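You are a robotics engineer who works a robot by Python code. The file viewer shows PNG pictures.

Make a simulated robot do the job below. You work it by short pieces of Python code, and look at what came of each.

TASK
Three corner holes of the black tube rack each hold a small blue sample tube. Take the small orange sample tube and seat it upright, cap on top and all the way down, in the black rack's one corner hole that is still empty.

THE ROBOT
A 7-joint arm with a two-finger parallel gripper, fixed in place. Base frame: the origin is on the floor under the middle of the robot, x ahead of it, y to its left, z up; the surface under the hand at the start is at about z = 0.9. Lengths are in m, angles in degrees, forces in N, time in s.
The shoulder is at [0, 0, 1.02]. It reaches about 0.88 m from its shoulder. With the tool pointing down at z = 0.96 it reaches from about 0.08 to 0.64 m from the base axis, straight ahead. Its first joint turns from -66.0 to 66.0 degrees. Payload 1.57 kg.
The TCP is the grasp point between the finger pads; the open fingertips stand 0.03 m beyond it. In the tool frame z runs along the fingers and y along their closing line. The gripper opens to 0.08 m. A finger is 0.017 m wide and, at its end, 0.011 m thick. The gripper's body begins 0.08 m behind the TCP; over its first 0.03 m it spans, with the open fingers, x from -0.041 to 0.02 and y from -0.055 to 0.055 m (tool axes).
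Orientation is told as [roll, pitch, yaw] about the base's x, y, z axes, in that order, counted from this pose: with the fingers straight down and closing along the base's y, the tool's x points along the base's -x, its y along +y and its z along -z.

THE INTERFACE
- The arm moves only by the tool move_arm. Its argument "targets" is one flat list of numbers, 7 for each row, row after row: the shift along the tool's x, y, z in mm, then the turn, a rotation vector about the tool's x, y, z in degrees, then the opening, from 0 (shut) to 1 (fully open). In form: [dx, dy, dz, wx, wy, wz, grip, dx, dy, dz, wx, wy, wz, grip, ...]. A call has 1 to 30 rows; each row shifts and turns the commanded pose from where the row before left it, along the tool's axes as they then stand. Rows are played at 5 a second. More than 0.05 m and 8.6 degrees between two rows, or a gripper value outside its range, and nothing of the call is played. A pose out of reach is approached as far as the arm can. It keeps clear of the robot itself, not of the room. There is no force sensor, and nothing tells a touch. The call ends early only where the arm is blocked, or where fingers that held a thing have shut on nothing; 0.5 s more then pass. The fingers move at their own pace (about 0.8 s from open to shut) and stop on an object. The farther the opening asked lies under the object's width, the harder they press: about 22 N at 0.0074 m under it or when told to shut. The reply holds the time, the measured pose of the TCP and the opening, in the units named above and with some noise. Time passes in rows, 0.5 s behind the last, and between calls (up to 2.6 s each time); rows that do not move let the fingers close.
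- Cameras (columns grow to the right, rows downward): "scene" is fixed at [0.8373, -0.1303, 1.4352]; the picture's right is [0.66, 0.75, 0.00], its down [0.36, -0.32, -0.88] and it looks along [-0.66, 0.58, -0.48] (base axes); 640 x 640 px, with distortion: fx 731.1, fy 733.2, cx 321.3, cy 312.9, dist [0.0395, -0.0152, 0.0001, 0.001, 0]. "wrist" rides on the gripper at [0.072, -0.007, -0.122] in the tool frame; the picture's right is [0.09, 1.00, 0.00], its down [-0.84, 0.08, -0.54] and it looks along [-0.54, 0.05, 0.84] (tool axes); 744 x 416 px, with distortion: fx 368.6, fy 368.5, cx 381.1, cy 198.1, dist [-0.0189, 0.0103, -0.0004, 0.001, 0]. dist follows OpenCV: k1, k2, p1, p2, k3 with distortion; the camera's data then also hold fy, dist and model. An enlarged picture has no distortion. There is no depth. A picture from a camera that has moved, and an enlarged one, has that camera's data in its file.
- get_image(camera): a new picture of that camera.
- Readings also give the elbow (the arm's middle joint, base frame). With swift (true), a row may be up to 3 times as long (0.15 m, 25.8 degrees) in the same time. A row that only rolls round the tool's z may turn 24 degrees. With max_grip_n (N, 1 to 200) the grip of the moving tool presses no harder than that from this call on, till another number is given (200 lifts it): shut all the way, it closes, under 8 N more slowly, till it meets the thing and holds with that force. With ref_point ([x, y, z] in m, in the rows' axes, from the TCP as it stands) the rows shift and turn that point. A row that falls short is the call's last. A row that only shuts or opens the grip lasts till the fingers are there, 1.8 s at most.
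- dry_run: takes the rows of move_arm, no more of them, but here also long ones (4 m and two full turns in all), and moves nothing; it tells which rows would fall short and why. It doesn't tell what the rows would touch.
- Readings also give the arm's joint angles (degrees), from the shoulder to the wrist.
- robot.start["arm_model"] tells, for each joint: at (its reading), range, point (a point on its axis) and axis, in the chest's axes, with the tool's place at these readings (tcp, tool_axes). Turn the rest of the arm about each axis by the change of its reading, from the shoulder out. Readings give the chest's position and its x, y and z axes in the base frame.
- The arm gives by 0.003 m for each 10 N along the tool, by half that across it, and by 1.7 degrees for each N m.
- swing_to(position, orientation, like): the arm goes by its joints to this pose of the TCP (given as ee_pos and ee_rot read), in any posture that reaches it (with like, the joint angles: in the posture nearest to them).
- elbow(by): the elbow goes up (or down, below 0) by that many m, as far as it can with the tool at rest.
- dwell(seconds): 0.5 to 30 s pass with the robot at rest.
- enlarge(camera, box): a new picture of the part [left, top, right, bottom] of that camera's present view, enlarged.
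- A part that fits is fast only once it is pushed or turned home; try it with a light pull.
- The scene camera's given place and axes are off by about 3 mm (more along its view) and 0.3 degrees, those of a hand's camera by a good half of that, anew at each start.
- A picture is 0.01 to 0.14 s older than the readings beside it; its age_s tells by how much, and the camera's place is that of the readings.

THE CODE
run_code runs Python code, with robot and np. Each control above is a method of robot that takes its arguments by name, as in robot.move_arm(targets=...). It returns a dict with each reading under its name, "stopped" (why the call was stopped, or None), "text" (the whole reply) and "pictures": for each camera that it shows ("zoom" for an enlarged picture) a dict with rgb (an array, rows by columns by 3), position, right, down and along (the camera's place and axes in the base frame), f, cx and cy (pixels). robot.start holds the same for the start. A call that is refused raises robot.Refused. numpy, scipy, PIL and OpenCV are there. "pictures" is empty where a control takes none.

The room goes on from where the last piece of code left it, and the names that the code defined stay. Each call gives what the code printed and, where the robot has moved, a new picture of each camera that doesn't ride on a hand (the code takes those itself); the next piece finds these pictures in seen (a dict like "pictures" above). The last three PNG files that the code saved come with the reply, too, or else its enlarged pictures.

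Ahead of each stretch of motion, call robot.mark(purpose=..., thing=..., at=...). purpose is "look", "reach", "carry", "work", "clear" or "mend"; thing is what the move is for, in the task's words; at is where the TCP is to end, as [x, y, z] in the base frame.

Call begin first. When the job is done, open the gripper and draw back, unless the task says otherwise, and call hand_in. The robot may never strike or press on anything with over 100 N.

Request:
begin()

```text
The code runs in /workdir/runs/start0.
t: 0.0
ee_pos: [0.2406, 0.3046, 1.2302]
ee_rot: [0.0, 0.0, 0.0]
opening: 0.0799
joint angles: [-51.6, 13.7, -3.0, 70.2, 0.0, 99.2, 51.6]
elbow: [0.0653, 0.0837, 1.3743]
chest position: [-0.0008, 0.0002, 1.0198]
chest axes: [[1.0, 0.0, 0.0], [0.0, 1.0, 0.0], [0.0, 0.0, 1.0]]
at 0 s; pictures: scene
```

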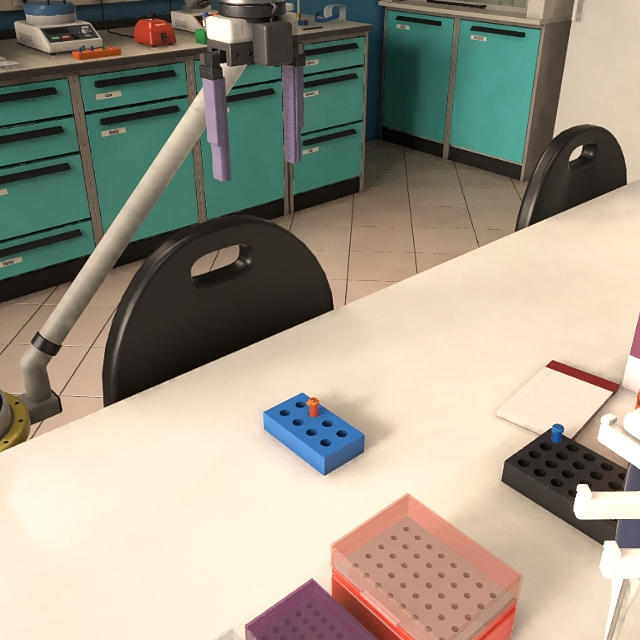

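```python
from PIL import Image
import cv2, json
print({k:(v if k not in('pictures',) else None) for k,v in robot.start.items()})
sc=robot.start['pictures']['scene']
print({k:v for k,v in sc.items() if k!='rgb'})
w0=robot.get_image(camera='wrist')
print(w0['text'])
w0=w0['pictures']['wrist']
print({k:v for k,v in w0.items() if k!='rgb'})
Image.fromarray(w0['rgb']).save('w0.png')
z1=robot.enlarge(camera='scene',box=[255,370,375,490])['pictures']['zoom']
z2=robot.enlarge(camera='scene',box=[490,400,640,550])['pictures']['zoom']
Image.fromarray(z1['rgb']).save('z1.png');Image.fromarray(z2['rgb']).save('z2.png')
print({k:v for k,v in z1.items() if k!='rgb'}, z1['rgb'].shape)
```

```text
{'stopped': None, 'text': 't: 0.0\nee_pos: [0.2406, 0.3046, 1.2302]\nee_rot: [0.0, 0.0, 0.0]\nopening: 0.0799\njoint angles: [-51.6, 13.7, -3.0, 70.2, 0.0, 99.2, 51.6]\nelbow: [0.0653, 0.0837, 1.3743]\nchest position: [-0.0008, 0.0002, 1.0198]\nchest axes: [[1.0, 0.0, 0.0], [0.0, 1.0, 0.0], [0.0, 0.0, 1.0]]', 't': 0.0, 'ee_pos': [0.2406, 0.3046, 1.2302], 'ee_rot': [0.0, 0.0, 0.0], 'opening': 0.0799, 'joint angles': [-51.6, 13.7, -3.0, 70.2, 0.0, 99.2, 51.6], 'elbow': [0.0653, 0.0837, 1.3743], 'chest position': [-0.0008, 0.0002, 1.0198], 'chest axes': [[1.0, 0.0, 0.0], [0.0, 1.0, 0.0], [0.0, 0.0, 1.0]], 'pictures': None, 'arm_model': {'at': [-51.57, 13.68, -3.05, 70.16, 0.0, 99.2, 51.56], 'range': [[-64.0, 64.0], [-84.0, 118.0], [-26.0, 95.0], [2.0, 147.0], [-164.0, 164.0], [-115.0, 115.0], [-172.0, 172.0]], 'point': [[0.0, 0.0, -0.118], [0.0, 0.0, 0.0], [0.0272, 0.0342, 0.1796], [0.0659, 0.083, 0.3559], [0.12, 0.1513, 0.3991], [0.2412, 0.304, 0.4306], [0.2412, 0.304, 0.3646]], 'axis': [[0.0, 0.0, -1.0], [-0.7833, 0.6216, 0.0], [-0.7833, 0.6216, 0.0], [-0.7833, 0.6216, 0.0], [0.6136, 0.7732,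 0.16], [-0.7833, 0.6216, -0.0001], [0.0001, 0.0001, -1.0]], 'slides': [False, False, False, False, False, False, False], 'tcp': [0.2412, 0.304, 0.2096], 'tool_axes': [[-1.0, 0.0, -0.0001], [0.0, 1.0, 0.0001], [0.0001, 0.0001, -1.0]]}}
{'position': array([ 0.8373, -0.1303,  1.4352]), 'right': array([0.6584, 0.7527, 0.    ]), 'down': array([ 0.362 , -0.3166, -0.8768]), 'along': array([-0.6599,  0.5773, -0.4809]), 'f': 731.1, 'cx': 321.3, 'cy': 312.9, 'fy': 733.2, 'dist': array([ 0.0395, -0.0152,  0.0001,  0.001 ,  0.    ]), 'model': 'radial', 'age_s': 0.108}
taken
{'position': array([0.1692, 0.2977, 1.351 ]), 'right': array([-9.260e-02,  9.957e-01,  1.000e-04]), 'down': array([0.8367, 0.0777, 0.542 ]), 'along': array([ 0.5397,  0.0504, -0.8404]), 'f': 368.6, 'cx': 381.1, 'cy': 198.1, 'fy': 368.5, 'dist': array([-0.0189,  0.0103, -0.0004,  0.001 ,  0.    ]), 'model': 'radial', 'age_s': 0.127}
{'position': array([ 0.8373, -0.1303,  1.4352]), 'right': array([0.6584, 0.7527, 0.    ]), 'down': array([ 0.362 , -0.3166, -0.8768]), 'along': array([-0.6599,  0.5773, -0.4809]), 'f': 3899.8, 'cx': 353.5, 'cy': -301.8, 'age_s': 0.108} (640, 640, 3)
at 0 s; pictures: w0.png, z1.png, z2.png
```

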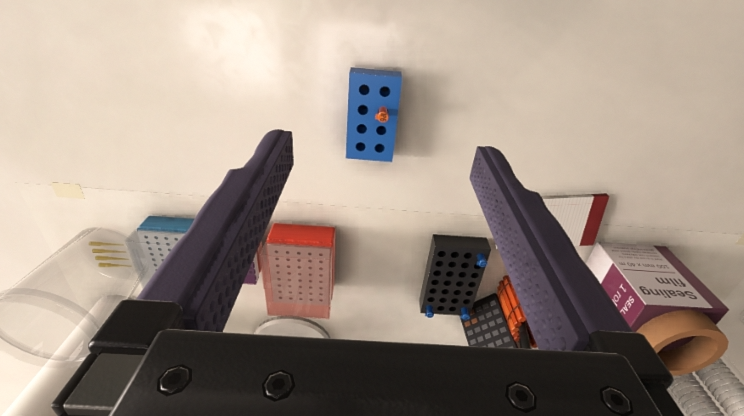

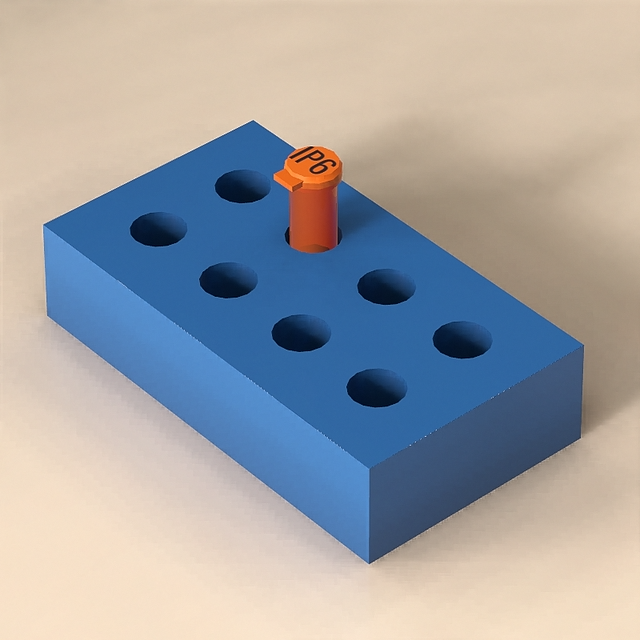

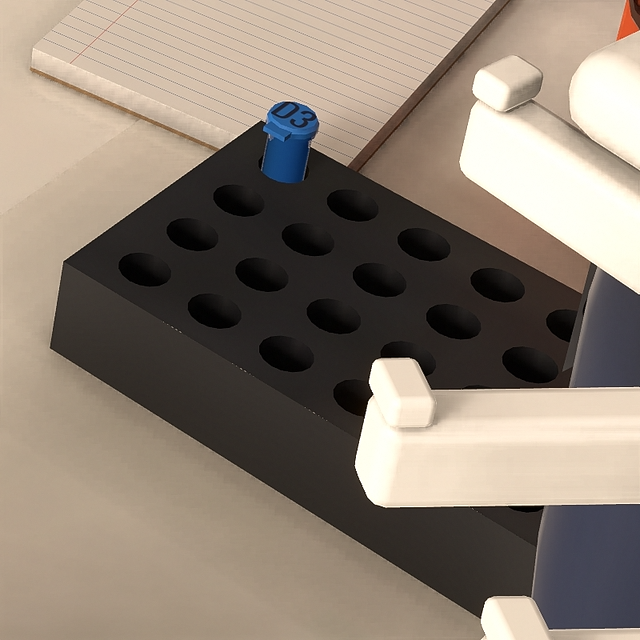

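```python
z3=robot.enlarge(camera='wrist',box=[315,55,435,175])['pictures']['zoom']
z4=robot.enlarge(camera='wrist',box=[400,220,520,340])['pictures']['zoom']
Image.fromarray(z3['rgb']).save('z3.png');Image.fromarray(z4['rgb']).save('z4.png')
print({k:v for k,v in z3.items() if k!='rgb'}, z3['rgb'].shape)
z5=robot.enlarge(camera='scene',box=[380,330,640,640])['pictures']['zoom']
Image.fromarray(z5['rgb']).save('z5.png')
```

```text
{'position': array([0.1692, 0.2977, 1.351 ]), 'right': array([-9.260e-02,  9.957e-01,  1.000e-04]), 'down': array([0.8367, 0.0777, 0.542 ]), 'along': array([ 0.5397,  0.0504, -0.8404]), 'f': 1275.2, 'cx': 393.4, 'cy': 496.7, 'age_s': 0.127} (417, 744, 3)
at 0 s; pictures: z3.png, z4.png, z5.png
```

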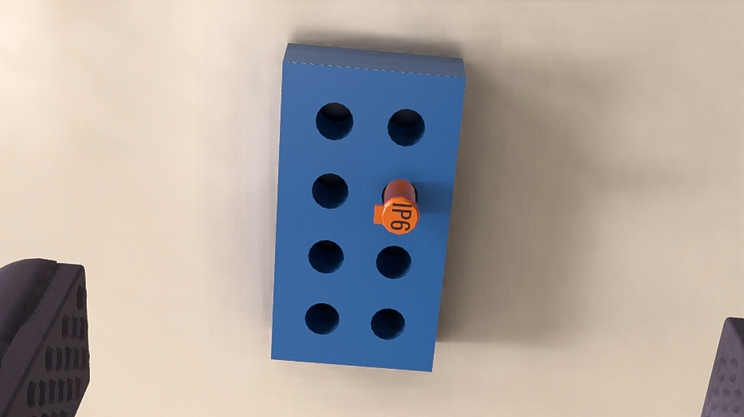

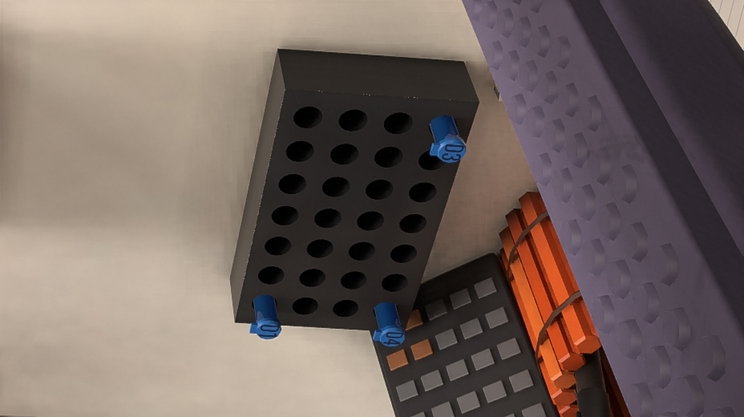

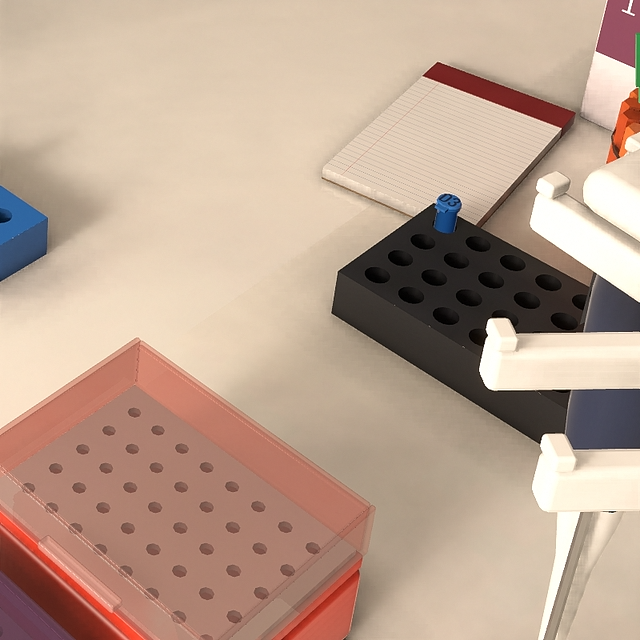

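```python
def ray(p,u,v):
    x=(u-p['cx'])/p['f']; y=(v-p['cy'])/p.get('fy',p['f'])
    if 'dist' in p and p['dist'] is not None:
        K=np.array([[p['f'],0,p['cx']],[0,p.get('fy',p['f']),p['cy']],[0,0,1]])
        x,y=cv2.undistortPoints(np.array([[[u,v]]],float),K,np.array(p['dist'],float))[0,0]
    d=np.array(p['along'])+x*np.array(p['right'])+y*np.array(p['down'])
    return np.array(p['position'],float),d/np.linalg.norm(d)
def tri(*obs):
    A=np.zeros((3,3));b=np.zeros(3);rs=[ray(*o) for o in obs]
    for o,d in rs:
        M=np.eye(3)-np.outer(d,d);A+=M;b+=M@o
    X=np.linalg.solve(A,b)
    return X,[np.linalg.norm(np.cross(X-o,d)) for o,d in rs]
def onz(p,u,v,z):
    o,d=ray(p,u,v);return o+d*(z-o[2])/d[2]
def proj(p,X):
    d=np.array(X)-p['position'];z=d@p['along'];x=d@p['right']/z;y=d@p['down']/z
    if 'dist' in p and p['dist'] is not None:
        k1,k2,p1,p2,k3=p['dist'];r=x*x+y*y;s=1+k1*r+k2*r*r+k3*r**3
        x,y=x*s+2*p1*x*y+p2*(r+2*x*x),y*s+p1*(r+2*y*y)+2*p2*x*y
    return np.array([p['cx']+p['f']*x,p['cy']+p.get('fy',p['f'])*y])
np.set_printoptions(precision=4,suppress=True)
for n,a,b in [('c_lxhy',(253,121),(466,78)),('c_lxly',(44,224),(283,62)),('c_hxly',(370,467),(271,359)),('c_hxhy',(584,346),(432,372)),('bot lxly',(47,316),(288,43)),
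  ('h00',(158,229),(334.5,121)),('h01',(243,186),(406,127)),('h10',(228.5,280),(330,191)),('h20',(301,333),(326,256.5)),('h21',(386.5,286.5),(393.5,262)),('h30',(376.5,387.5),(322,318.5)),('h31',(462,339.5),(388,324)),('cap',(314,161),(401,216))]:
    X,e=tri((z1,*a),(z3,*b));print(n,X,np.array(e))
for n,a,b in [('k_lxly',(64,262),(286,90)),('bot',(50,348),(278,49)),('H00',(145,269),(307.5,117)),('H01',(192,234),(353,120)),('H02',(238.5,200),(398,123)),('H10',(214,310),(299.5,151)),('H11',(261,274),(344,154)),('H20',(286,353),(292,184)),('capD3',(292,114),(451,151))]:
    X,e=tri((z2,*a),(z4,*b));print(n,X,np.array(e))
```

```text
c_lxhy [0.2766 0.331  0.9285] [0.0007 0.0007]
c_lxly [0.277  0.2716 0.9289] [0.0006 0.0006]
c_hxly [0.3839 0.2718 0.9288] [0.0009 0.0009]
c_hxhy [0.3838 0.3313 0.9284] [0.0011 0.0011]
bot lxly [0.2768 0.2714 0.904 ] [0.0007 0.0007]
h00 [0.2944 0.2893 0.9287] [0.0007 0.0007]
h01 [0.2943 0.3132 0.9286] [0.0006 0.0006]
h10 [0.3184 0.2894 0.9287] [0.0007 0.0007]
h20 [0.3421 0.2894 0.9286] [0.0008 0.0008]
h21 [0.342  0.3133 0.9286] [0.0008 0.0008]
h30 [0.3659 0.2895 0.9286] [0.0009 0.0009]
h31 [0.3659 0.3134 0.9286] [0.001 0.001]
cap [0.3179 0.3136 0.9479] [0.0006 0.0006]
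k_lxly [0.5135 0.409  0.9319] [0.0017 0.0017]
bot [0.5133 0.4089 0.9043] [0.0016 0.0016]
H00 [0.528  0.4212 0.9318] [0.0013 0.0013]
H01 [0.5278 0.4411 0.9318] [0.0014 0.0014]
H02 [0.5277 0.461  0.9318] [0.0013 0.0013]
H10 [0.5477 0.4212 0.9319] [0.0014 0.0014]
H11 [0.5476 0.441  0.9319] [0.0015 0.0015]
H20 [0.5676 0.4212 0.9319] [0.0015 0.0015]
capD3 [0.5272 0.4806 0.9482] [0.0011 0.0011]
at 0 s; pictures: none, as the robot has not moved
```

```python
from scipy.spatial.transform import Rotation as Rot, Slerp
R0=np.diag([-1.,1,-1])
def RR(rpy): return Rot.from_euler('xyz',rpy,degrees=True).as_matrix()@R0
def rows_from(p,R,poses):
    out=[]
    for (q,S,g) in poses:
        d=R.T@(np.array(q)-p)*1000; w=Rot.from_matrix(R.T@S).as_rotvec(degrees=True)
        out+= [*map(float,d),*map(float,w),float(g)]; p=np.array(q);R=S
    return out
P=np.array(robot.start['ee_pos']);Rc=RR([0,0,0])
for tilt in (0,10,15,20,25):
  for yaw in (39,60):
    R1=RR([0,-tilt,85]);R2=RR([0,-tilt,yaw])
    g1=np.array([0.318,0.3135,0.945])-R1[:,2]*0.022
    g2=np.array([0.528,0.421,0.945])-R2[:,2]*0.022
    up=np.array([0,0,0.06])
    r=robot.dry_run(targets=rows_from(P,Rc,[(g1+up,R1,.5),(g1,R1,.5),(g1+up,R1,.5),(g2+up,R2,.5),(g2,R2,.5)]))
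    print(tilt,yaw,r['text'])
za=robot.enlarge(camera='scene',box=[288,383,338,433])['pictures']['zoom']
zb=robot.enlarge(camera='scene',box=[170,20,350,200])['pictures']['zoom']
zc=robot.enlarge(camera='scene',box=[510,415,580,485])['pictures']['zoom']
for n,z in (('za',za),('zb',zb),('zc',zc)): Image.fromarray(z['rgb']).save(n+'.png');print(z['f'])
```

```text
0 39 would fall short: row 4, 5 (row 4: the arm is stretched; short by 0.054 m and 11.0 degrees; no clear posture reaches the last pose from here; it does with the tool turned by [19.0, -23.0, 0.0] degrees about the base axes)
0 60 would fall short: row 4, 5 (row 4: the arm is stretched; short by 0.056 m and 6.0 degrees; no clear posture reaches the last pose from here; it does with the tool turned by [26.0, -15.0, 0.0] degrees about the base axes)
10 39 would fall short: row 4 (row 4: the arm is stretched; short by 0.009 m and 2.0 degrees; another posture of the arm reaches the last pose)
10 60 would fall short: row 4 (row 4: the arm is stretched; short by 0.013 m and 1.0 degrees; another posture of the arm reaches the last pose)
15 39 every row is in reach
15 60 every row is in reach
20 39 every row is in reach
20 60 every row is in reach
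25 39 every row is in reach
25 60 every row is in reach
9369.6
2603.4
6727.2
at 0 s; pictures: scene, za.png, zb.png, zc.png
```

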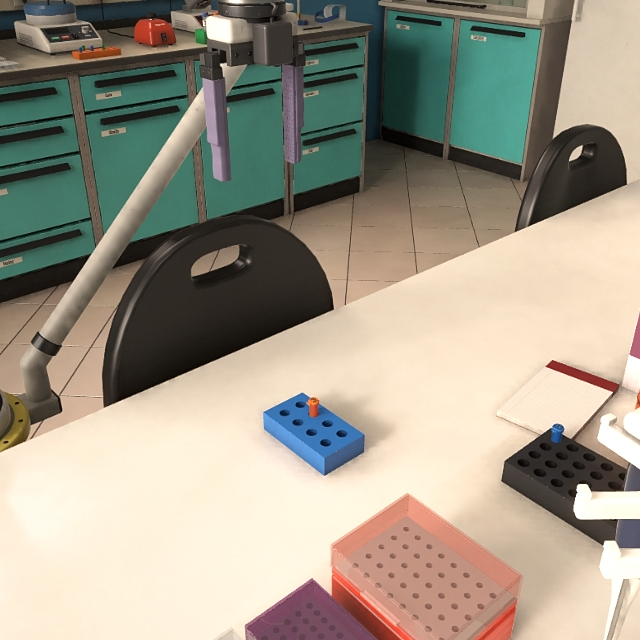

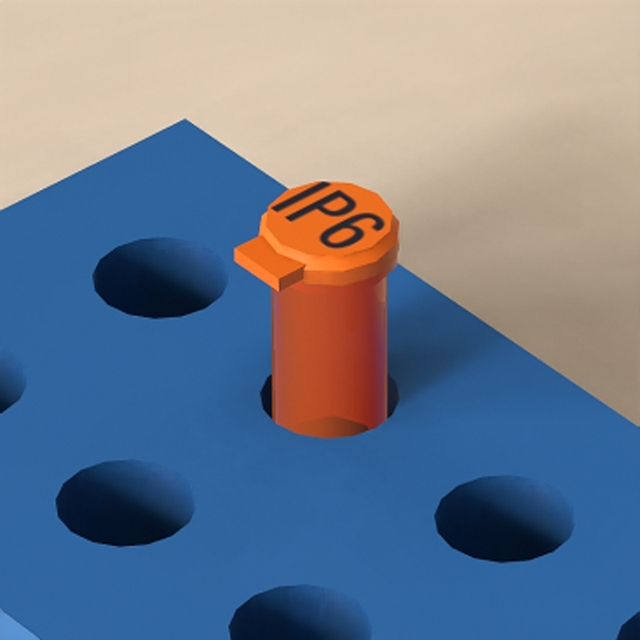

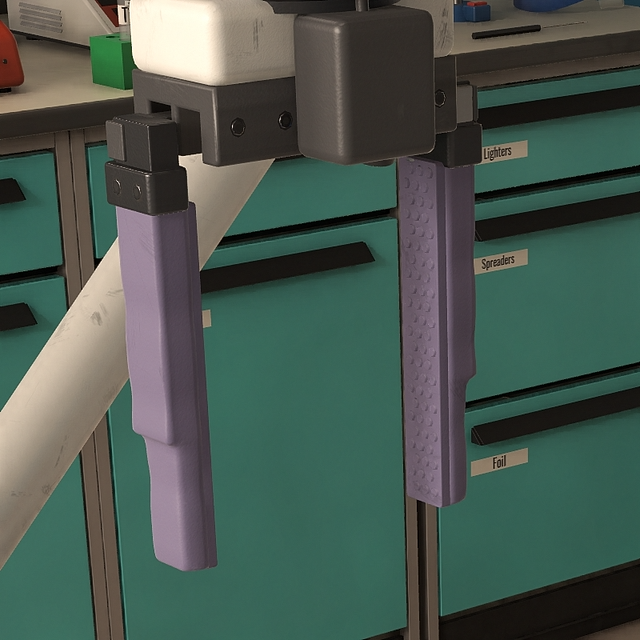

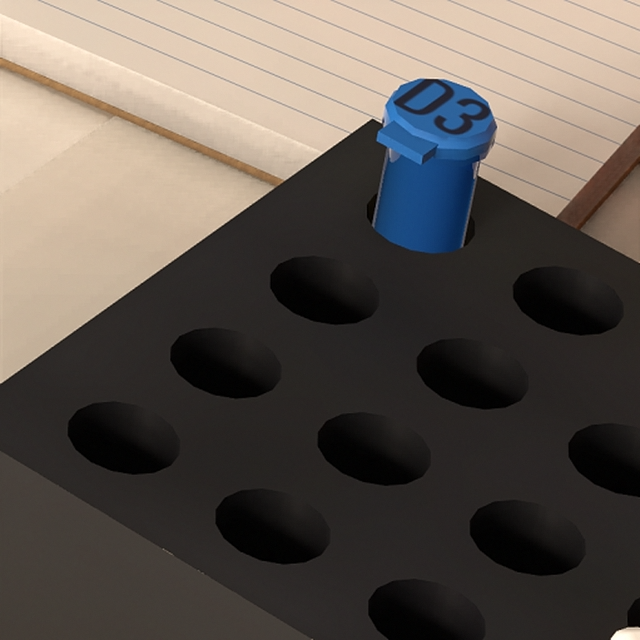

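```python
def draw(p,pts,name,s=1):
    im=cv2.resize(p['rgb'],None,fx=s,fy=s,interpolation=cv2.INTER_CUBIC).copy()
    for X in pts:
        u=(proj(p,X)+.5)*s-.5
        if np.all(np.abs(u)<1e4): cv2.drawMarker(im,(int(round(u[0])),int(round(u[1]))),(0,255,0),cv2.MARKER_CROSS,9,1)
    Image.fromarray(im).save(name)
def tips(p,R,o): return [np.array(p)+R@np.array([a,b*o/2,z]) for a in(-.0085,.0085) for b in (-1,1) for z in (0.03,0)]
T=tips(P,Rc,0.0799)
zf=robot.enlarge(camera='scene',box=[200,95,310,205])['pictures']['zoom']
draw(zf,T,'a.png')
zl=robot.enlarge(camera='wrist',box=[220,120,344,190])['pictures']['zoom']
zr=robot.enlarge(camera='wrist',box=[425,135,549,205])['pictures']['zoom']
draw(zl,T,'b.png');draw(zr,T,'c.png')
```

```text
at 0 s; pictures: a.png, b.png, c.png
```

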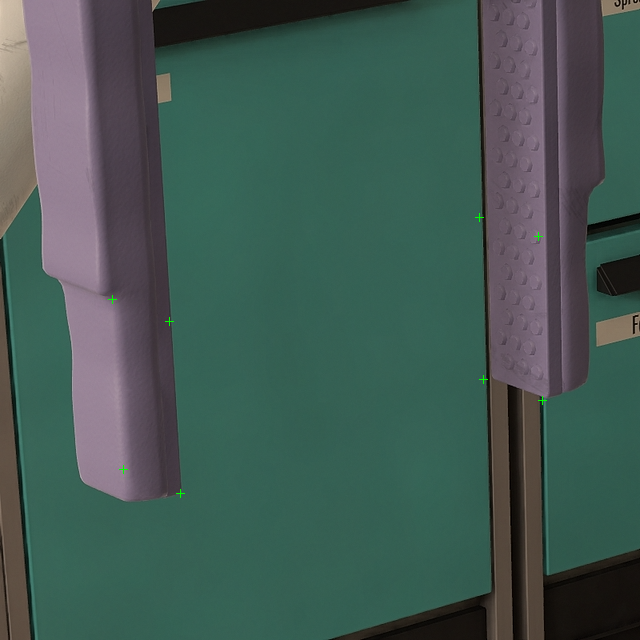

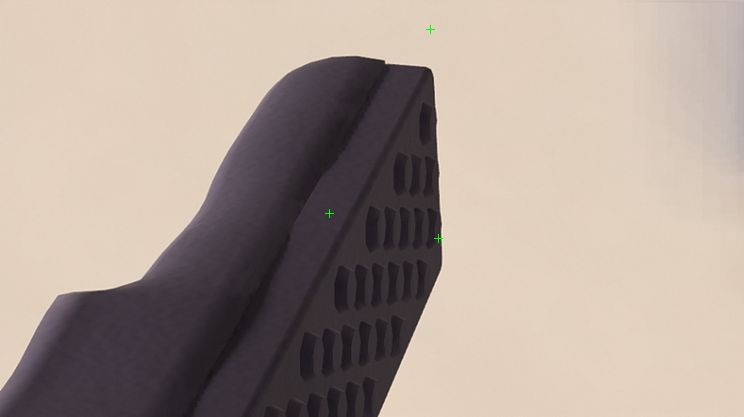

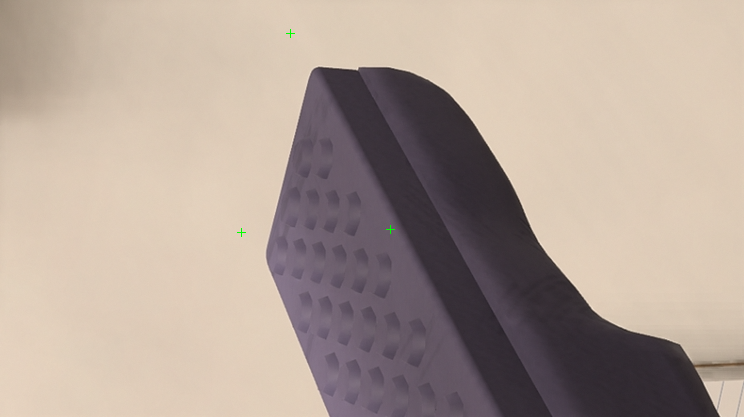

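```python
cmd={'p':P.copy(),'R':Rc.copy(),'g':1.0}
LOG=[]
def ease(t): return (1-np.cos(np.pi*t))/2
def line(q,S,g,n):
    sl=Slerp([0,1],Rot.from_matrix([cmd['R'],S]))
    return [(cmd['p']+(np.array(q)-cmd['p'])*ease(i/n),sl(ease(i/n)).as_matrix(),cmd['g']+(g-cmd['g'])*ease(i/n)) for i in range(1,n+1)]
def play(poses,**kw):
    r=robot.move_arm(targets=rows_from(cmd['p'],cmd['R'],poses),**kw)
    cmd['p'],cmd['R'],cmd['g']=np.array(poses[-1][0]),poses[-1][1],poses[-1][2]
    print(r['text'],'| stopped',r['stopped'],'| cmd',cmd['p']);LOG.append(r)
    return r
TILT=18
R1=RR([0,-TILT,88])
capc=np.array([0.3181,0.3134,0.946])
G1=capc-R1[:,2]*0.021
pre=G1+[0,0,0.04]
poses=line(pre,R1,0.45,18)
print(robot.dry_run(targets=rows_from(cmd['p'],cmd['R'],poses))['text'])
robot.mark(purpose='reach',thing='small orange sample tube',at=G1.tolist())
r1=play(poses)
w1=robot.get_image(camera='wrist')['pictures']['wrist']
print({k:v for k,v in w1.items() if k!='rgb'})
draw(w1,tips(r1['ee_pos'],RR(r1['ee_rot']),r1['opening'])+[capc+[0,0,.002]],'w1.png')
```

```text
every row is in reach
t: 4.1
ee_pos: [0.3186, 0.3066, 1.0039]
ee_rot: [0.2, -17.9, 88.0]
opening: 0.0368
joint angles: [-36.9, 9.2, 18.2, 96.8, 19.5, 46.2, -63.4]
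elbow: [0.1141, 0.0839, 1.3554]
joints allow a turn about the tool's z of: [230.0, -110.0]
chest position: [-0.0008, 0.0002, 1.0198]
chest axes: [[1.0, 0.0, 0.0], [0.0, 1.0, 0.0], [0.0, 0.0, 1.0]] | stopped None | cmd [0.3179 0.3069 1.006 ]
{'position': array([0.3225, 0.1993, 1.0985]), 'right': array([-0.9983, -0.0518, -0.0273]), 'down': array([-0.0538,  0.6307,  0.7742]), 'along': array([-0.0228,  0.7743, -0.6323]), 'f': 368.6, 'cx': 381.1, 'cy': 198.1, 'fy': 368.5, 'dist': array([-0.0189,  0.0103, -0.0004,  0.001 ,  0.    ]), 'model': 'radial', 'age_s': 0.108}
at 4 s; pictures: scene, w1.png
```

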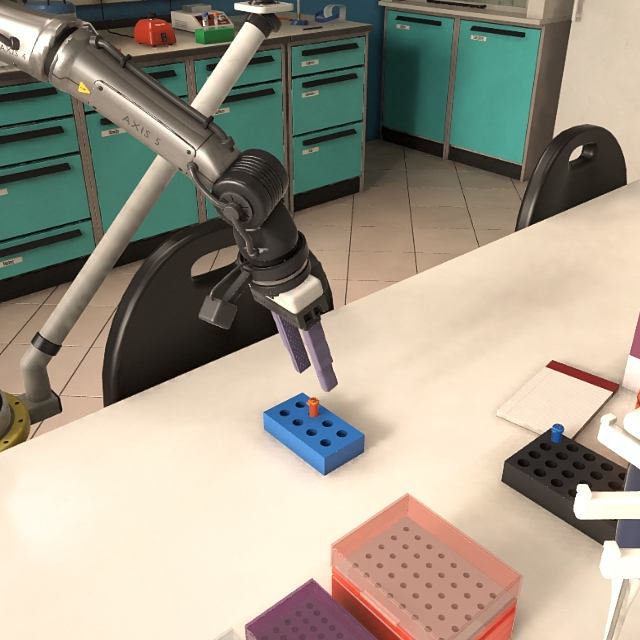

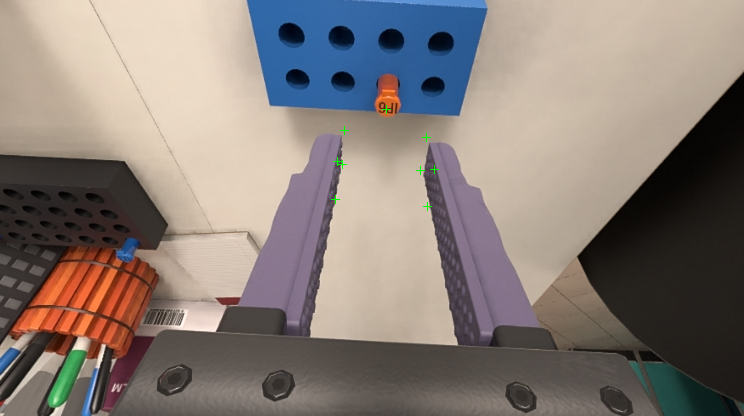

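```python
y1=robot.enlarge(camera='wrist',box=[230,0,510,157])['pictures']['zoom']
y2=robot.enlarge(camera='scene',box=[262,330,368,436])['pictures']['zoom']
y3=robot.enlarge(camera='wrist',box=[0,150,200,262])['pictures']['zoom']
y4=robot.enlarge(camera='wrist',box=[323,120,447,190])['pictures']['zoom']
for y in (y1,y3,y4):print({k:v for k,v in y.items() if k!='rgb'})
T1=tips(r1['ee_pos'],RR(r1['ee_rot']),r1['opening'])
draw(y1,[],'a.png');draw(y2,T1,'b.png');draw(y4,T1,'c.png')
```

```text
{'position': array([0.3225, 0.1993, 1.0985]), 'right': array([-0.9983, -0.0518, -0.0273]), 'down': array([-0.0538,  0.6307,  0.7742]), 'along': array([-0.0228,  0.7743, -0.6323]), 'f': 970.0, 'cx': 402.0, 'cy': 524.9, 'age_s': 0.108}
{'position': array([0.3225, 0.1993, 1.0985]), 'right': array([-0.9983, -0.0518, -0.0273]), 'down': array([-0.0538,  0.6307,  0.7742]), 'along': array([-0.0228,  0.7743, -0.6323]), 'f': 1348.2, 'cx': 1410.0, 'cy': 178.6, 'age_s': 0.108}
{'position': array([0.3225, 0.1993, 1.0985]), 'right': array([-0.9983, -0.0518, -0.0273]), 'down': array([-0.0538,  0.6307,  0.7742]), 'along': array([-0.0228,  0.7743, -0.6323]), 'f': 2191.0, 'cx': 348.9, 'cy': 464.9, 'age_s': 0.108}
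at 4 s; pictures: a.png, b.png, c.png
```

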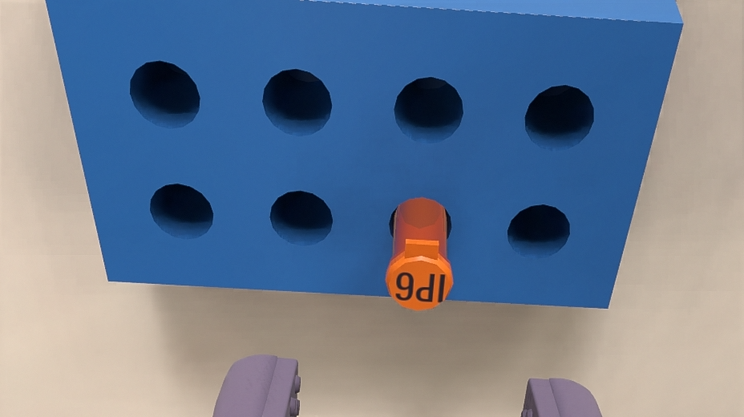

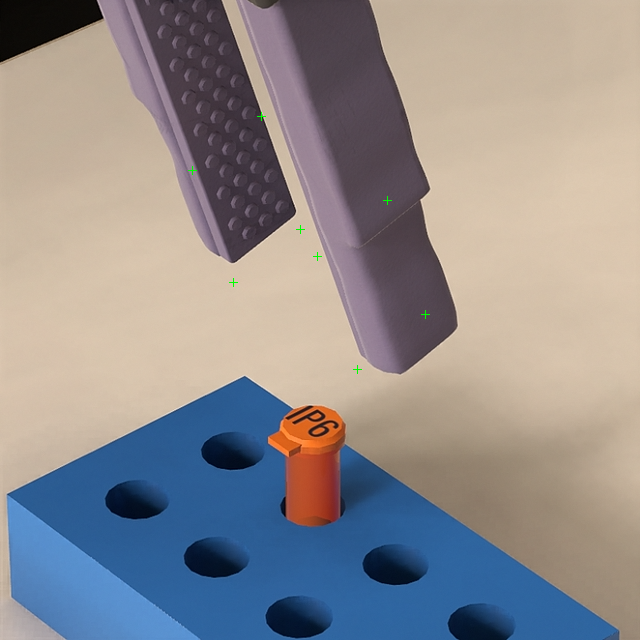

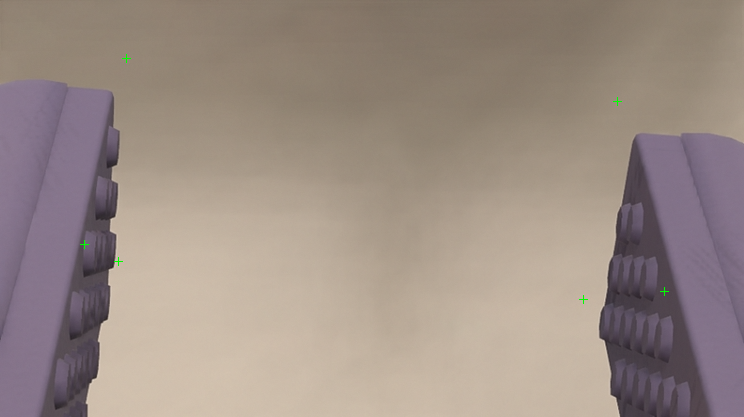

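```python
from scipy.optimize import least_squares
POSES={0:(P.copy(),RR([0,0,0]),0.0799),1:(np.array(r1['ee_pos']),RR(r1['ee_rot']),r1['opening'])}
# nominal mount
Cw0=np.stack([w0['right'],w0['down'],w0['along']],1);Cw1=np.stack([w1['right'],w1['down'],w1['along']],1)
for k,(C,w) in enumerate(((Cw0,w0),(Cw1,w1))):
    print(POSES[k][1].T@(w['position']-POSES[k][0]),Rot.from_matrix(POSES[k][1].T@C).as_rotvec(degrees=True))
OBS=[] # (name, cam, poseidx, pic, u, v, sigma_px)
def ob(n,cam,k,p,uv,s=1.0): OBS.append((n,cam,k,p,uv[0],uv[1],s))
for n,a,b in [('c_lxhy',(253,121),(466,78)),('c_lxly',(44,224),(283,62)),('c_hxly',(370,467),(271,359)),('c_hxhy',(584,346),(432,372)),('bot',(47,316),(288,43)),
  ('h00',(158,229),(334.5,121)),('h01',(243,186),(406,127)),('h10',(228.5,280),(330,191)),('h20',(301,333),(326,256.5)),('h21',(386.5,286.5),(393.5,262)),('h30',(376.5,387.5),(322,318.5)),('h31',(462,339.5),(388,324)),('cap',(314,161),(401,216))]:
    ob(n,'s',0,z1,a);ob(n,'w',0,z3,b,.7)
for n,a,b in [('k_lxly',(64,262),(286,90)),('kbot',(50,348),(278,49)),('H00',(145,269),(307.5,117)),('H01',(192,234),(353,120)),('H02',(238.5,200),(398,123)),('H10',(214,310),(299.5,151)),('H11',(261,274),(344,154)),('H20',(286,353),(292,184)),('capD3',(292,114),(451,151))]:
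    ob(n,'s',0,z2,a);ob(n,'w',0,z4,b,.7)
for n,a in [('h30',(165,94)),('h20',(297,102)),('h10',(428.5,110)),('h00',(559,117.5)),('h31',(181.5,211)),('h21',(301.5,218)),('h01',(538.5,231)),('c_hxhy',(108,281)),('c_lxhy',(608,308.5)),('c_lxly',(683,23)),('cap',(420,286))]: ob(n,'w',1,y1,a)
ob((1,1),'s',0,zf,(492,379),2);ob((-1,1),'s',0,zf,(549,396),2);ob((-1,-1),'s',0,zf,(181,493),2)
ob((1,-1),'w',0,zl,(432,68),2);ob((-1,-1),'w',0,zl,(442,265),3);ob((1,1),'w',0,zr,(314,67),2);ob((-1,1),'w',0,zr,(266,258),3)
ob((1,1),'s',1,y2,(233,263),2);ob((-1,1),'s',1,y2,(296,216),2);ob((1,-1),'w',1,y4,(113,91),2);ob((1,1),'w',1,y4,(636,133),2)
WC={0:w0,1:w1}
mt=np.mean([POSES[k][1].T@(WC[k]['position']-POSES[k][0]) for k in WC],0)
mR=Rot.from_matrix([POSES[k][1].T@np.stack([WC[k]['right'],WC[k]['down'],WC[k]['along']],1) for k in WC]).mean().as_matrix()
rv=lambda v:Rot.from_rotvec(v).as_matrix()
def toolpose(k,x):
    w=WC[k];C=Rot.from_matrix(np.stack([w['right'],w['down'],w['along']],1)).as_matrix()
    R=C@mR.T;p=(w['position']-R@mt+POSES[k][0])/2
    d=x['pose'][k];return p+d[:3],rv(d[3:])@R
def camof(cam,k,p,x):
    q=dict(p)
    if cam=='s':
        C=rv(x['s'][3:])@Rot.from_matrix(np.stack([sc['right'],sc['down'],sc['along']],1)).as_matrix();o=sc['position']+x['s'][:3]
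    else:
        tp,R=toolpose(k,x);C=R@rv(x['w'][3:])@mR;o=tp+R@(mt+x['w'][:3])
    q.update(position=o,right=C[:,0],down=C[:,1],along=C[:,2]);return q
def bundle():
    names=sorted({o[0] for o in OBS if isinstance(o[0],str)});ks=sorted(POSES)
    X0=[tri(*[(o[3],o[4],o[5]) for o in OBS if o[0]==n])[0] for n in names]
    def un(v):
        x={'s':v[:6],'w':v[6:12],'f':v[12:15]};i=15
        x['pose']={k:v[i+6*j:i+6*j+6] for j,k in enumerate(ks)};i+=6*len(ks)
        x['X']={n:v[i+3*j:i+3*j+3] for j,n in enumerate(names)};return x
    D=np.radians
    def res(v):
        x=un(v);r=[x['s'][:3]/.003,x['s'][3:]/D(.3),x['w'][:3]/.0017,x['w'][3:]/D(.17),(x['f']-[.0082,.001,.0295])/.0008]
        for k in ks:r+=[x['pose'][k][:3]/.0005,x['pose'][k][3:]/D(.08)]
        cache={}
        for n,cam,k,p,u,vv,s in OBS:
            if isinstance(n,str):X=x['X'][n]
            else:
                tp,R=toolpose(k,x);X=tp+R@np.array([n[0]*x['f'][0],n[1]*(POSES[k][2]/2+x['f'][1]),x['f'][2]])
            if id(p) not in cache:cache[id(p)]=camof(cam,k,p,x)
            r.append((proj(cache[id(p)],X)-[u,vv])/s)
        return np.concatenate(r)
    v0=np.concatenate([np.zeros(12),[.0082,.001,.0295],np.zeros(6*len(ks)),np.ravel(X0)])
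    s=least_squares(res,v0,x_scale=1e-3);x=un(s.x)
    print('rms',np.sqrt(np.mean(s.fun**2)),'max',np.abs(s.fun).max())
    print('s',x['s'][:3],np.degrees(x['s'][3:]),'w',x['w'][:3],np.degrees(x['w'][3:]),'f',x['f'])
    for k in ks:print(k,x['pose'][k][:3],np.degrees(x['pose'][k][3:]),toolpose(k,x)[0])
    return x
B=bundle()
for n,X in B['X'].items():print(n,X)
```

```text
[ 0.0714 -0.0069 -0.1208] [-26.5661 -24.196   82.1809]
[ 0.0728 -0.0072 -0.123 ] [-26.4929 -24.4237  82.222 ]
rms 0.39617977747872457 max 1.3516773522234062
s [ 0.0031 -0.0021  0.0026] [-0.0804 -0.11    0.069 ] w [ 0.0012 -0.0005  0.0019] [0.0021 0.0313 0.2298] f [0.0081 0.0009 0.0295]
0 [ 0.0002 -0.0003 -0.0002] [-0.0167 -0.0175 -0.0174] [0.2411 0.3045 1.2294]
1 [-0.0003  0.0003  0.0001] [-0.0027  0.0077 -0.0004] [0.3185 0.3065 1.0045]
H00 [0.5291 0.4201 0.9294]
H01 [0.5289 0.44   0.9294]
H02 [0.5289 0.46   0.9294]
H10 [0.5489 0.42   0.9295]
H11 [0.5488 0.4399 0.9295]
H20 [0.5689 0.42   0.9295]
bot [0.276  0.2703 0.901 ]
c_hxhy [0.3837 0.3303 0.9257]
c_hxly [0.3836 0.2706 0.926 ]
c_lxhy [0.276  0.3301 0.9259]
c_lxly [0.2761 0.2704 0.926 ]
cap [0.3175 0.3126 0.9453]
capD3 [0.5284 0.4796 0.946 ]
h00 [0.2938 0.2882 0.9259]
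h01 [0.2938 0.3122 0.9258]
h10 [0.3178 0.2883 0.9259]
h20 [0.3417 0.2883 0.9258]
h21 [0.3417 0.3122 0.9258]
h30 [0.3656 0.2883 0.9258]
h31 [0.3656 0.3122 0.9259]
k_lxly [0.5145 0.4078 0.9293]
kbot [0.5143 0.4077 0.9016]
at 4 s; pictures: none, as the robot has not moved
```

```python
off=toolpose(1,B)[0]-cmd['p'];print(off)
capc=np.array([0.3177,0.3124,0.9433])
G1=capc-R1[:,2]*0.021
robot.mark(purpose='reach',thing='small orange sample tube',at=G1.tolist())
poses=line(G1-off,R1,0.36,6)
poses+=[(G1-off,R1,0.0)]
r2=play(poses,max_grip_n=15)
w2=robot.get_image(camera='wrist')['pictures']['wrist']
x1=robot.enlarge(camera='wrist',box=[305,95,465,185])['pictures']['zoom']
x2=robot.enlarge(camera='scene',box=[262,350,368,456])['pictures']['zoom']
draw(x1,[],'a.png');draw(x2,[],'b.png')
```

```text
[ 0.0006 -0.0005 -0.0015]
t: 7.0
ee_pos: [0.318, 0.3062, 0.9631]
ee_rot: [0.3, -17.9, 87.9]
opening: 0.0105
joint angles: [-37.0, 10.7, 21.7, 98.4, 22.1, 39.9, -66.9]
elbow: [0.1249, 0.0945, 1.3429]
joints allow a turn about the tool's z of: [240.0, -100.0]
chest position: [-0.0008, 0.0002, 1.0198]
chest axes: [[1.0, 0.0, 0.0], [0.0, 1.0, 0.0], [0.0, 0.0, 1.0]] | stopped None | cmd [0.3169 0.3064 0.9648]
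at 7 s; pictures: scene, a.png, b.png
```

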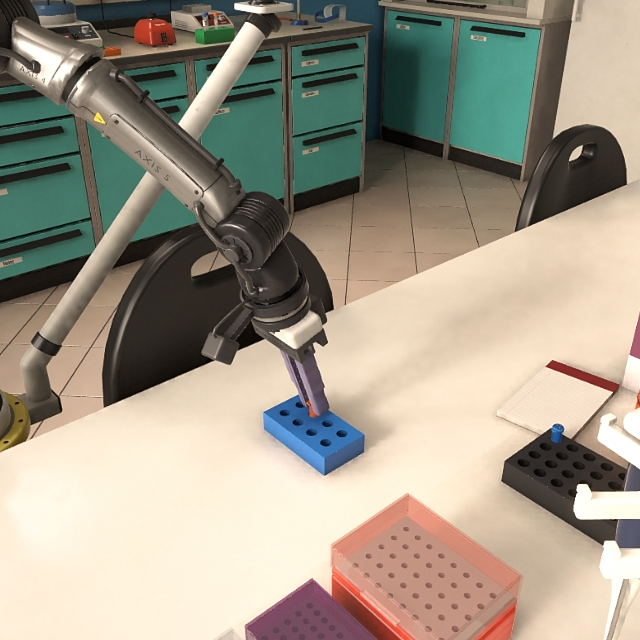

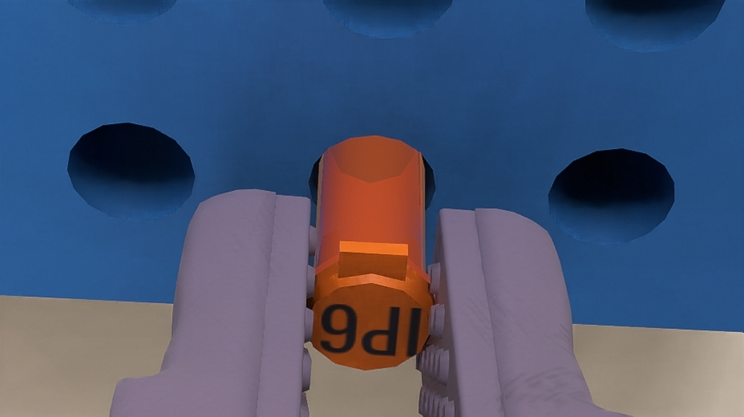

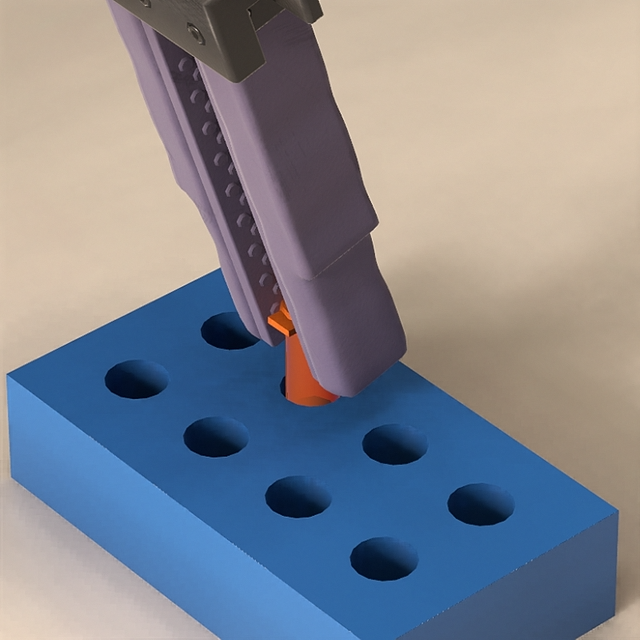

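```python
R2=RR([0,-TILT,55])
H=B['X']['H00'].copy()
hov=np.array([H[0],H[1],0.9433+0.036])-R2[:,2]*0.021
p0=cmd['p'].copy();p1=hov-off
sl=Slerp([0,1],Rot.from_matrix([R1,R2]))
N=24;poses=[]
for i in range(1,N+1):
    s=ease(np.clip((i-6)/16,0,1))
    z=p0[2]+0.06*ease(min(i/10,1))+(p1[2]-p0[2]-0.06)*ease(np.clip((i-16)/8,0,1))
    q=p0+(p1-p0)*s;q[2]=z
    poses.append((q,sl(s).as_matrix(),0.0))
print(np.array([p[0] for p in poses])[:9]-p0)
d=robot.dry_run(targets=rows_from(cmd['p'],cmd['R'],poses+[(p1-[0,0,.038],R2,0)]))['text'];print(d)
assert 'every row' in d
robot.mark(purpose='carry',thing='small orange sample tube',at=(hov-[0,0,.036]).tolist())
r3=play(poses)
w3=robot.get_image(camera='wrist')['pictures']['wrist']
v1=robot.enlarge(camera='wrist',box=[255,45,505,185])['pictures']['zoom']
v2=robot.enlarge(camera='scene',box=[480,385,586,491])['pictures']['zoom']
draw(w3,[],'w.png');draw(v1,[],'a.png');draw(v2,[],'b.png')
```

```text
[[0.     0.     0.0015]
 [0.     0.     0.0057]
 [0.     0.     0.0124]
 [0.     0.     0.0207]
 [0.     0.     0.03  ]
 [0.     0.     0.0393]
 [0.002  0.001  0.0476]
 [0.0079 0.0041 0.0543]
 [0.0175 0.0092 0.0585]]
every row is in reach
t: 10.3
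ee_pos: [0.4413, 0.3709, 1.022]
ee_rot: [0.0, -17.7, 68.6]
opening: 0.0
joint angles: [-36.6, 30.4, 9.6, 69.5, 11.2, 55.9, -37.1]
elbow: [0.1863, 0.1396, 1.3023]
joints allow a turn about the tool's z of: [210.0, -130.0]
chest position: [-0.0008, 0.0002, 1.0198]
chest axes: [[1.0, 0.0, 0.0], [0.0, 1.0, 0.0], [0.0, 0.0, 1.0]]
stopped in row 16: the held thing left the tool; the commanded pose is now the measured one | stopped stopped in row 16: the held thing left the tool; the commanded pose is now the measured one | cmd [0.5248 0.4152 1.0008]
at 10 s; pictures: scene, w.png, a.png, b.png
```

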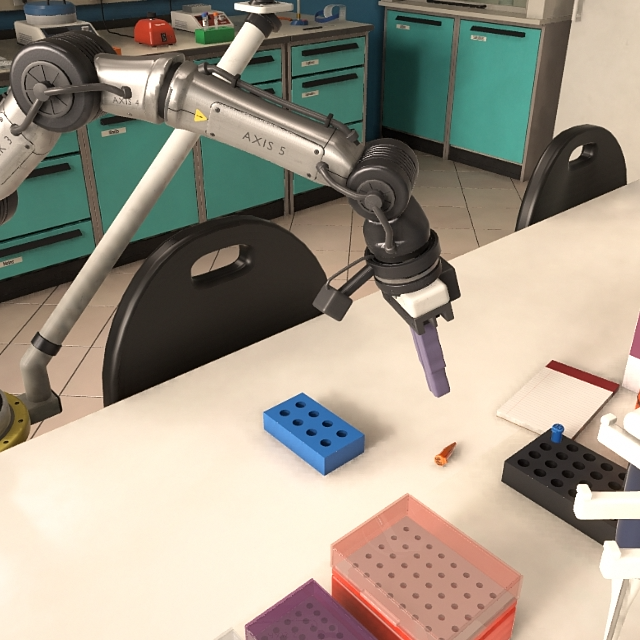

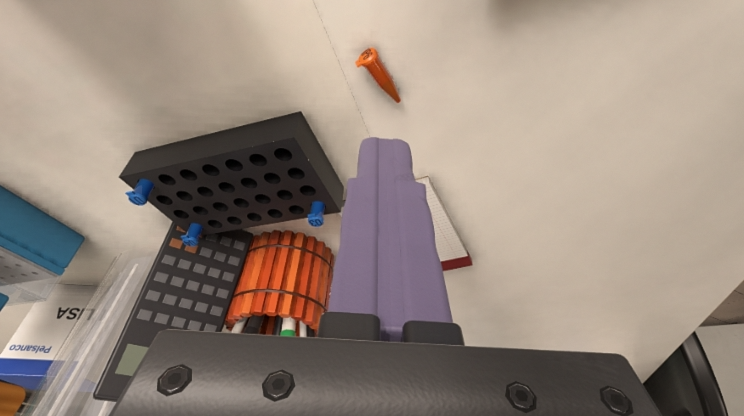

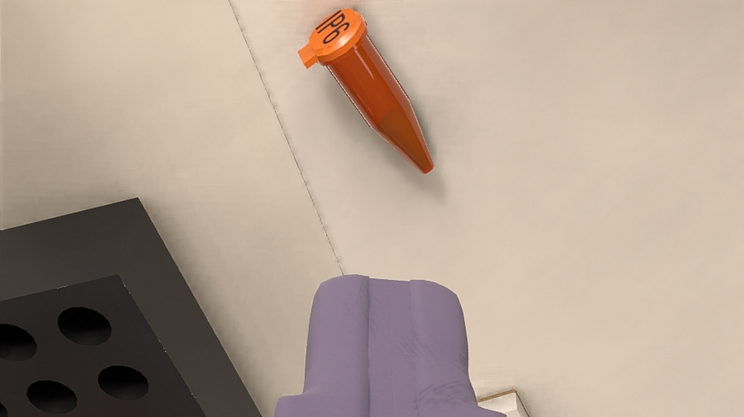

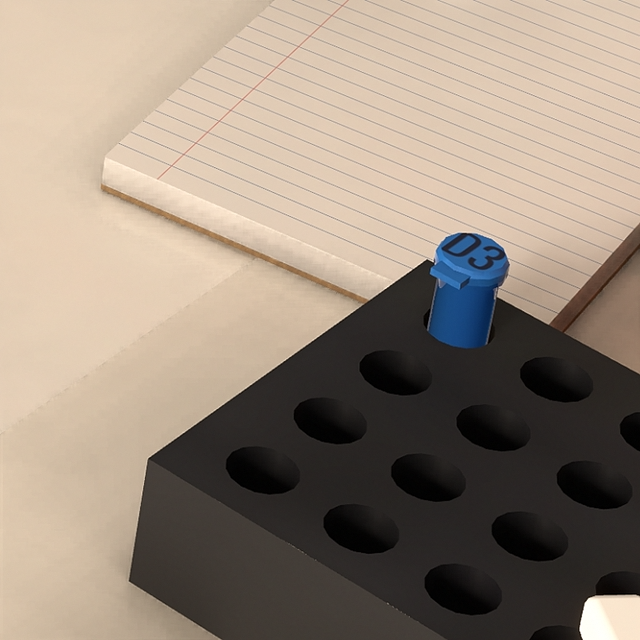

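```python
cmd['p']=np.array(r3['ee_pos']);cmd['R']=RR(r3['ee_rot']);cmd['g']=0.0
w3=robot.get_image(camera='wrist')['pictures']['wrist']
u1=robot.enlarge(camera='wrist',box=[300,30,460,120])['pictures']['zoom']
u2=robot.enlarge(camera='scene',box=[405,415,485,495])['pictures']['zoom']
draw(w3,[],'w.png');draw(u1,[],'a.png');draw(u2,[],'b.png')
print({k:v for k,v in w3.items() if k!='rgb'})
```

```text
{'position': array([0.4087, 0.2701, 1.1159]), 'right': array([-0.9587,  0.2829, -0.0299]), 'down': array([0.1575, 0.6155, 0.7722]), 'along': array([ 0.2369,  0.7356, -0.6347]), 'f': 368.6, 'cx': 381.1, 'cy': 198.1, 'fy': 368.5, 'dist': array([-0.0189,  0.0103, -0.0004,  0.001 ,  0.    ]), 'model': 'radial', 'age_s': 0.126}
at 10 s; pictures: w.png, a.png, b.png
```

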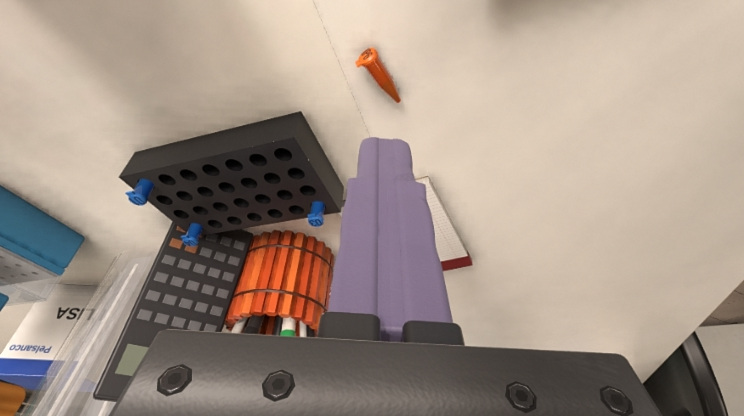

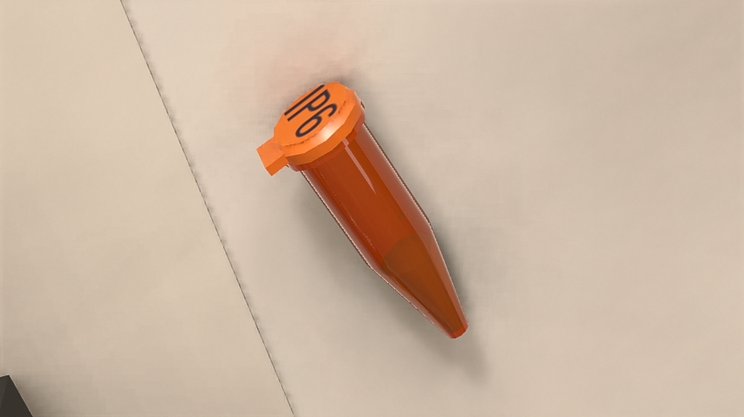

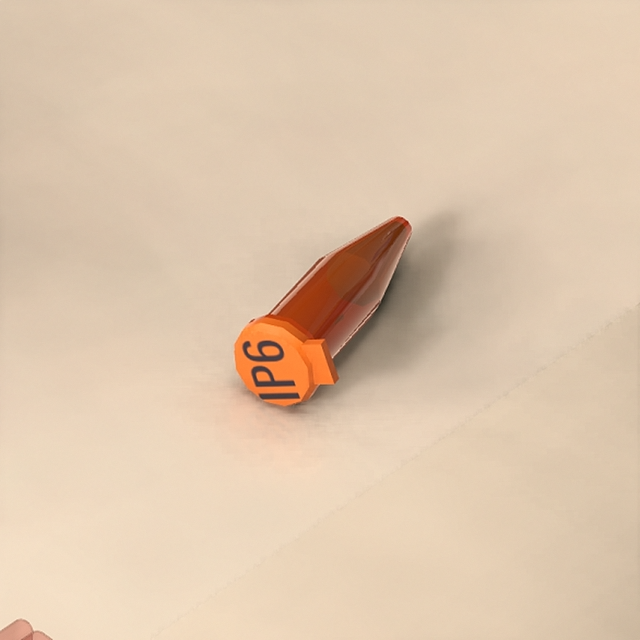

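```python
POSES[3]=(np.array(r3['ee_pos']),RR(r3['ee_rot']),0.0);WC[3]=w3
ob('Lcap','s',3,u2,(269,366),2);ob('Lcap','w',3,u1,(313.5,115),2)
ob('Ltip','s',3,u2,(401,226),3);ob('Ltip','w',3,u1,(458,331),2)
ob('H00','w',3,v1,(84.5,326),1);ob('H01','w',3,v1,(123,383),1);ob('H11','w',3,v1,(51.5,397),1);ob('k_lxly','w',3,v1,(119,275),1);ob('kbot','w',3,v1,(138.5,197.5),1)
ob('H00','s',3,v2,(262.5,469.5),1);ob('H01','s',3,v2,(330,420),1);ob('H11','s',3,v2,(428,477),1);ob('k_lxly','s',3,v2,(148,459),1);ob('kbot','s',3,v2,(128,581),1)
B=bundle()
for n in ('Lcap','Ltip','H00','H01','H11','kbot','bot','capD3','cap'):print(n,B['X'][n])
ax=B['X']['Ltip']-B['X']['Lcap'];print(np.linalg.norm(ax),np.degrees(np.arctan2(ax[1],ax[0])),np.degrees(np.arcsin(ax[2]/np.linalg.norm(ax))))
u3=robot.enlarge(camera='scene',box=[295,220,485,410])['pictures']['zoom'];draw(u3,[],'a.png')
```

```text
rms 0.4498674864155983 max 1.770915359235821
s [ 0.0041 -0.0037  0.0032] [-0.0537 -0.1254  0.0178] w [ 0.0014 -0.0005  0.0016] [-0.0077 -0.017   0.2668] f [0.0081 0.0009 0.0295]
0 [ 0.0004 -0.0003 -0.0001] [-0.0214 -0.0371 -0.0815] [0.2413 0.3045 1.2296]
1 [0.0003 0.0002 0.    ] [-0.0099 -0.0089 -0.0121] [0.319  0.3063 1.0044]
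3 [-0.0007  0.0002 -0.    ] [0.0059 0.0239 0.0525] [0.4404 0.3713 1.0219]
Lcap [0.4549 0.3755 0.9086]
Ltip [0.4457 0.4145 0.9064]
H00 [0.5303 0.4197 0.9295]
H01 [0.5302 0.4397 0.9296]
H11 [0.5502 0.4396 0.9296]
kbot [0.5153 0.4073 0.9016]
bot [0.2765 0.2701 0.9007]
capD3 [0.5296 0.4794 0.9462]
cap [0.3181 0.3125 0.9451]
0.04013495861497291 103.2377657840237 -3.050513794595629
at 10 s; pictures: a.png
```

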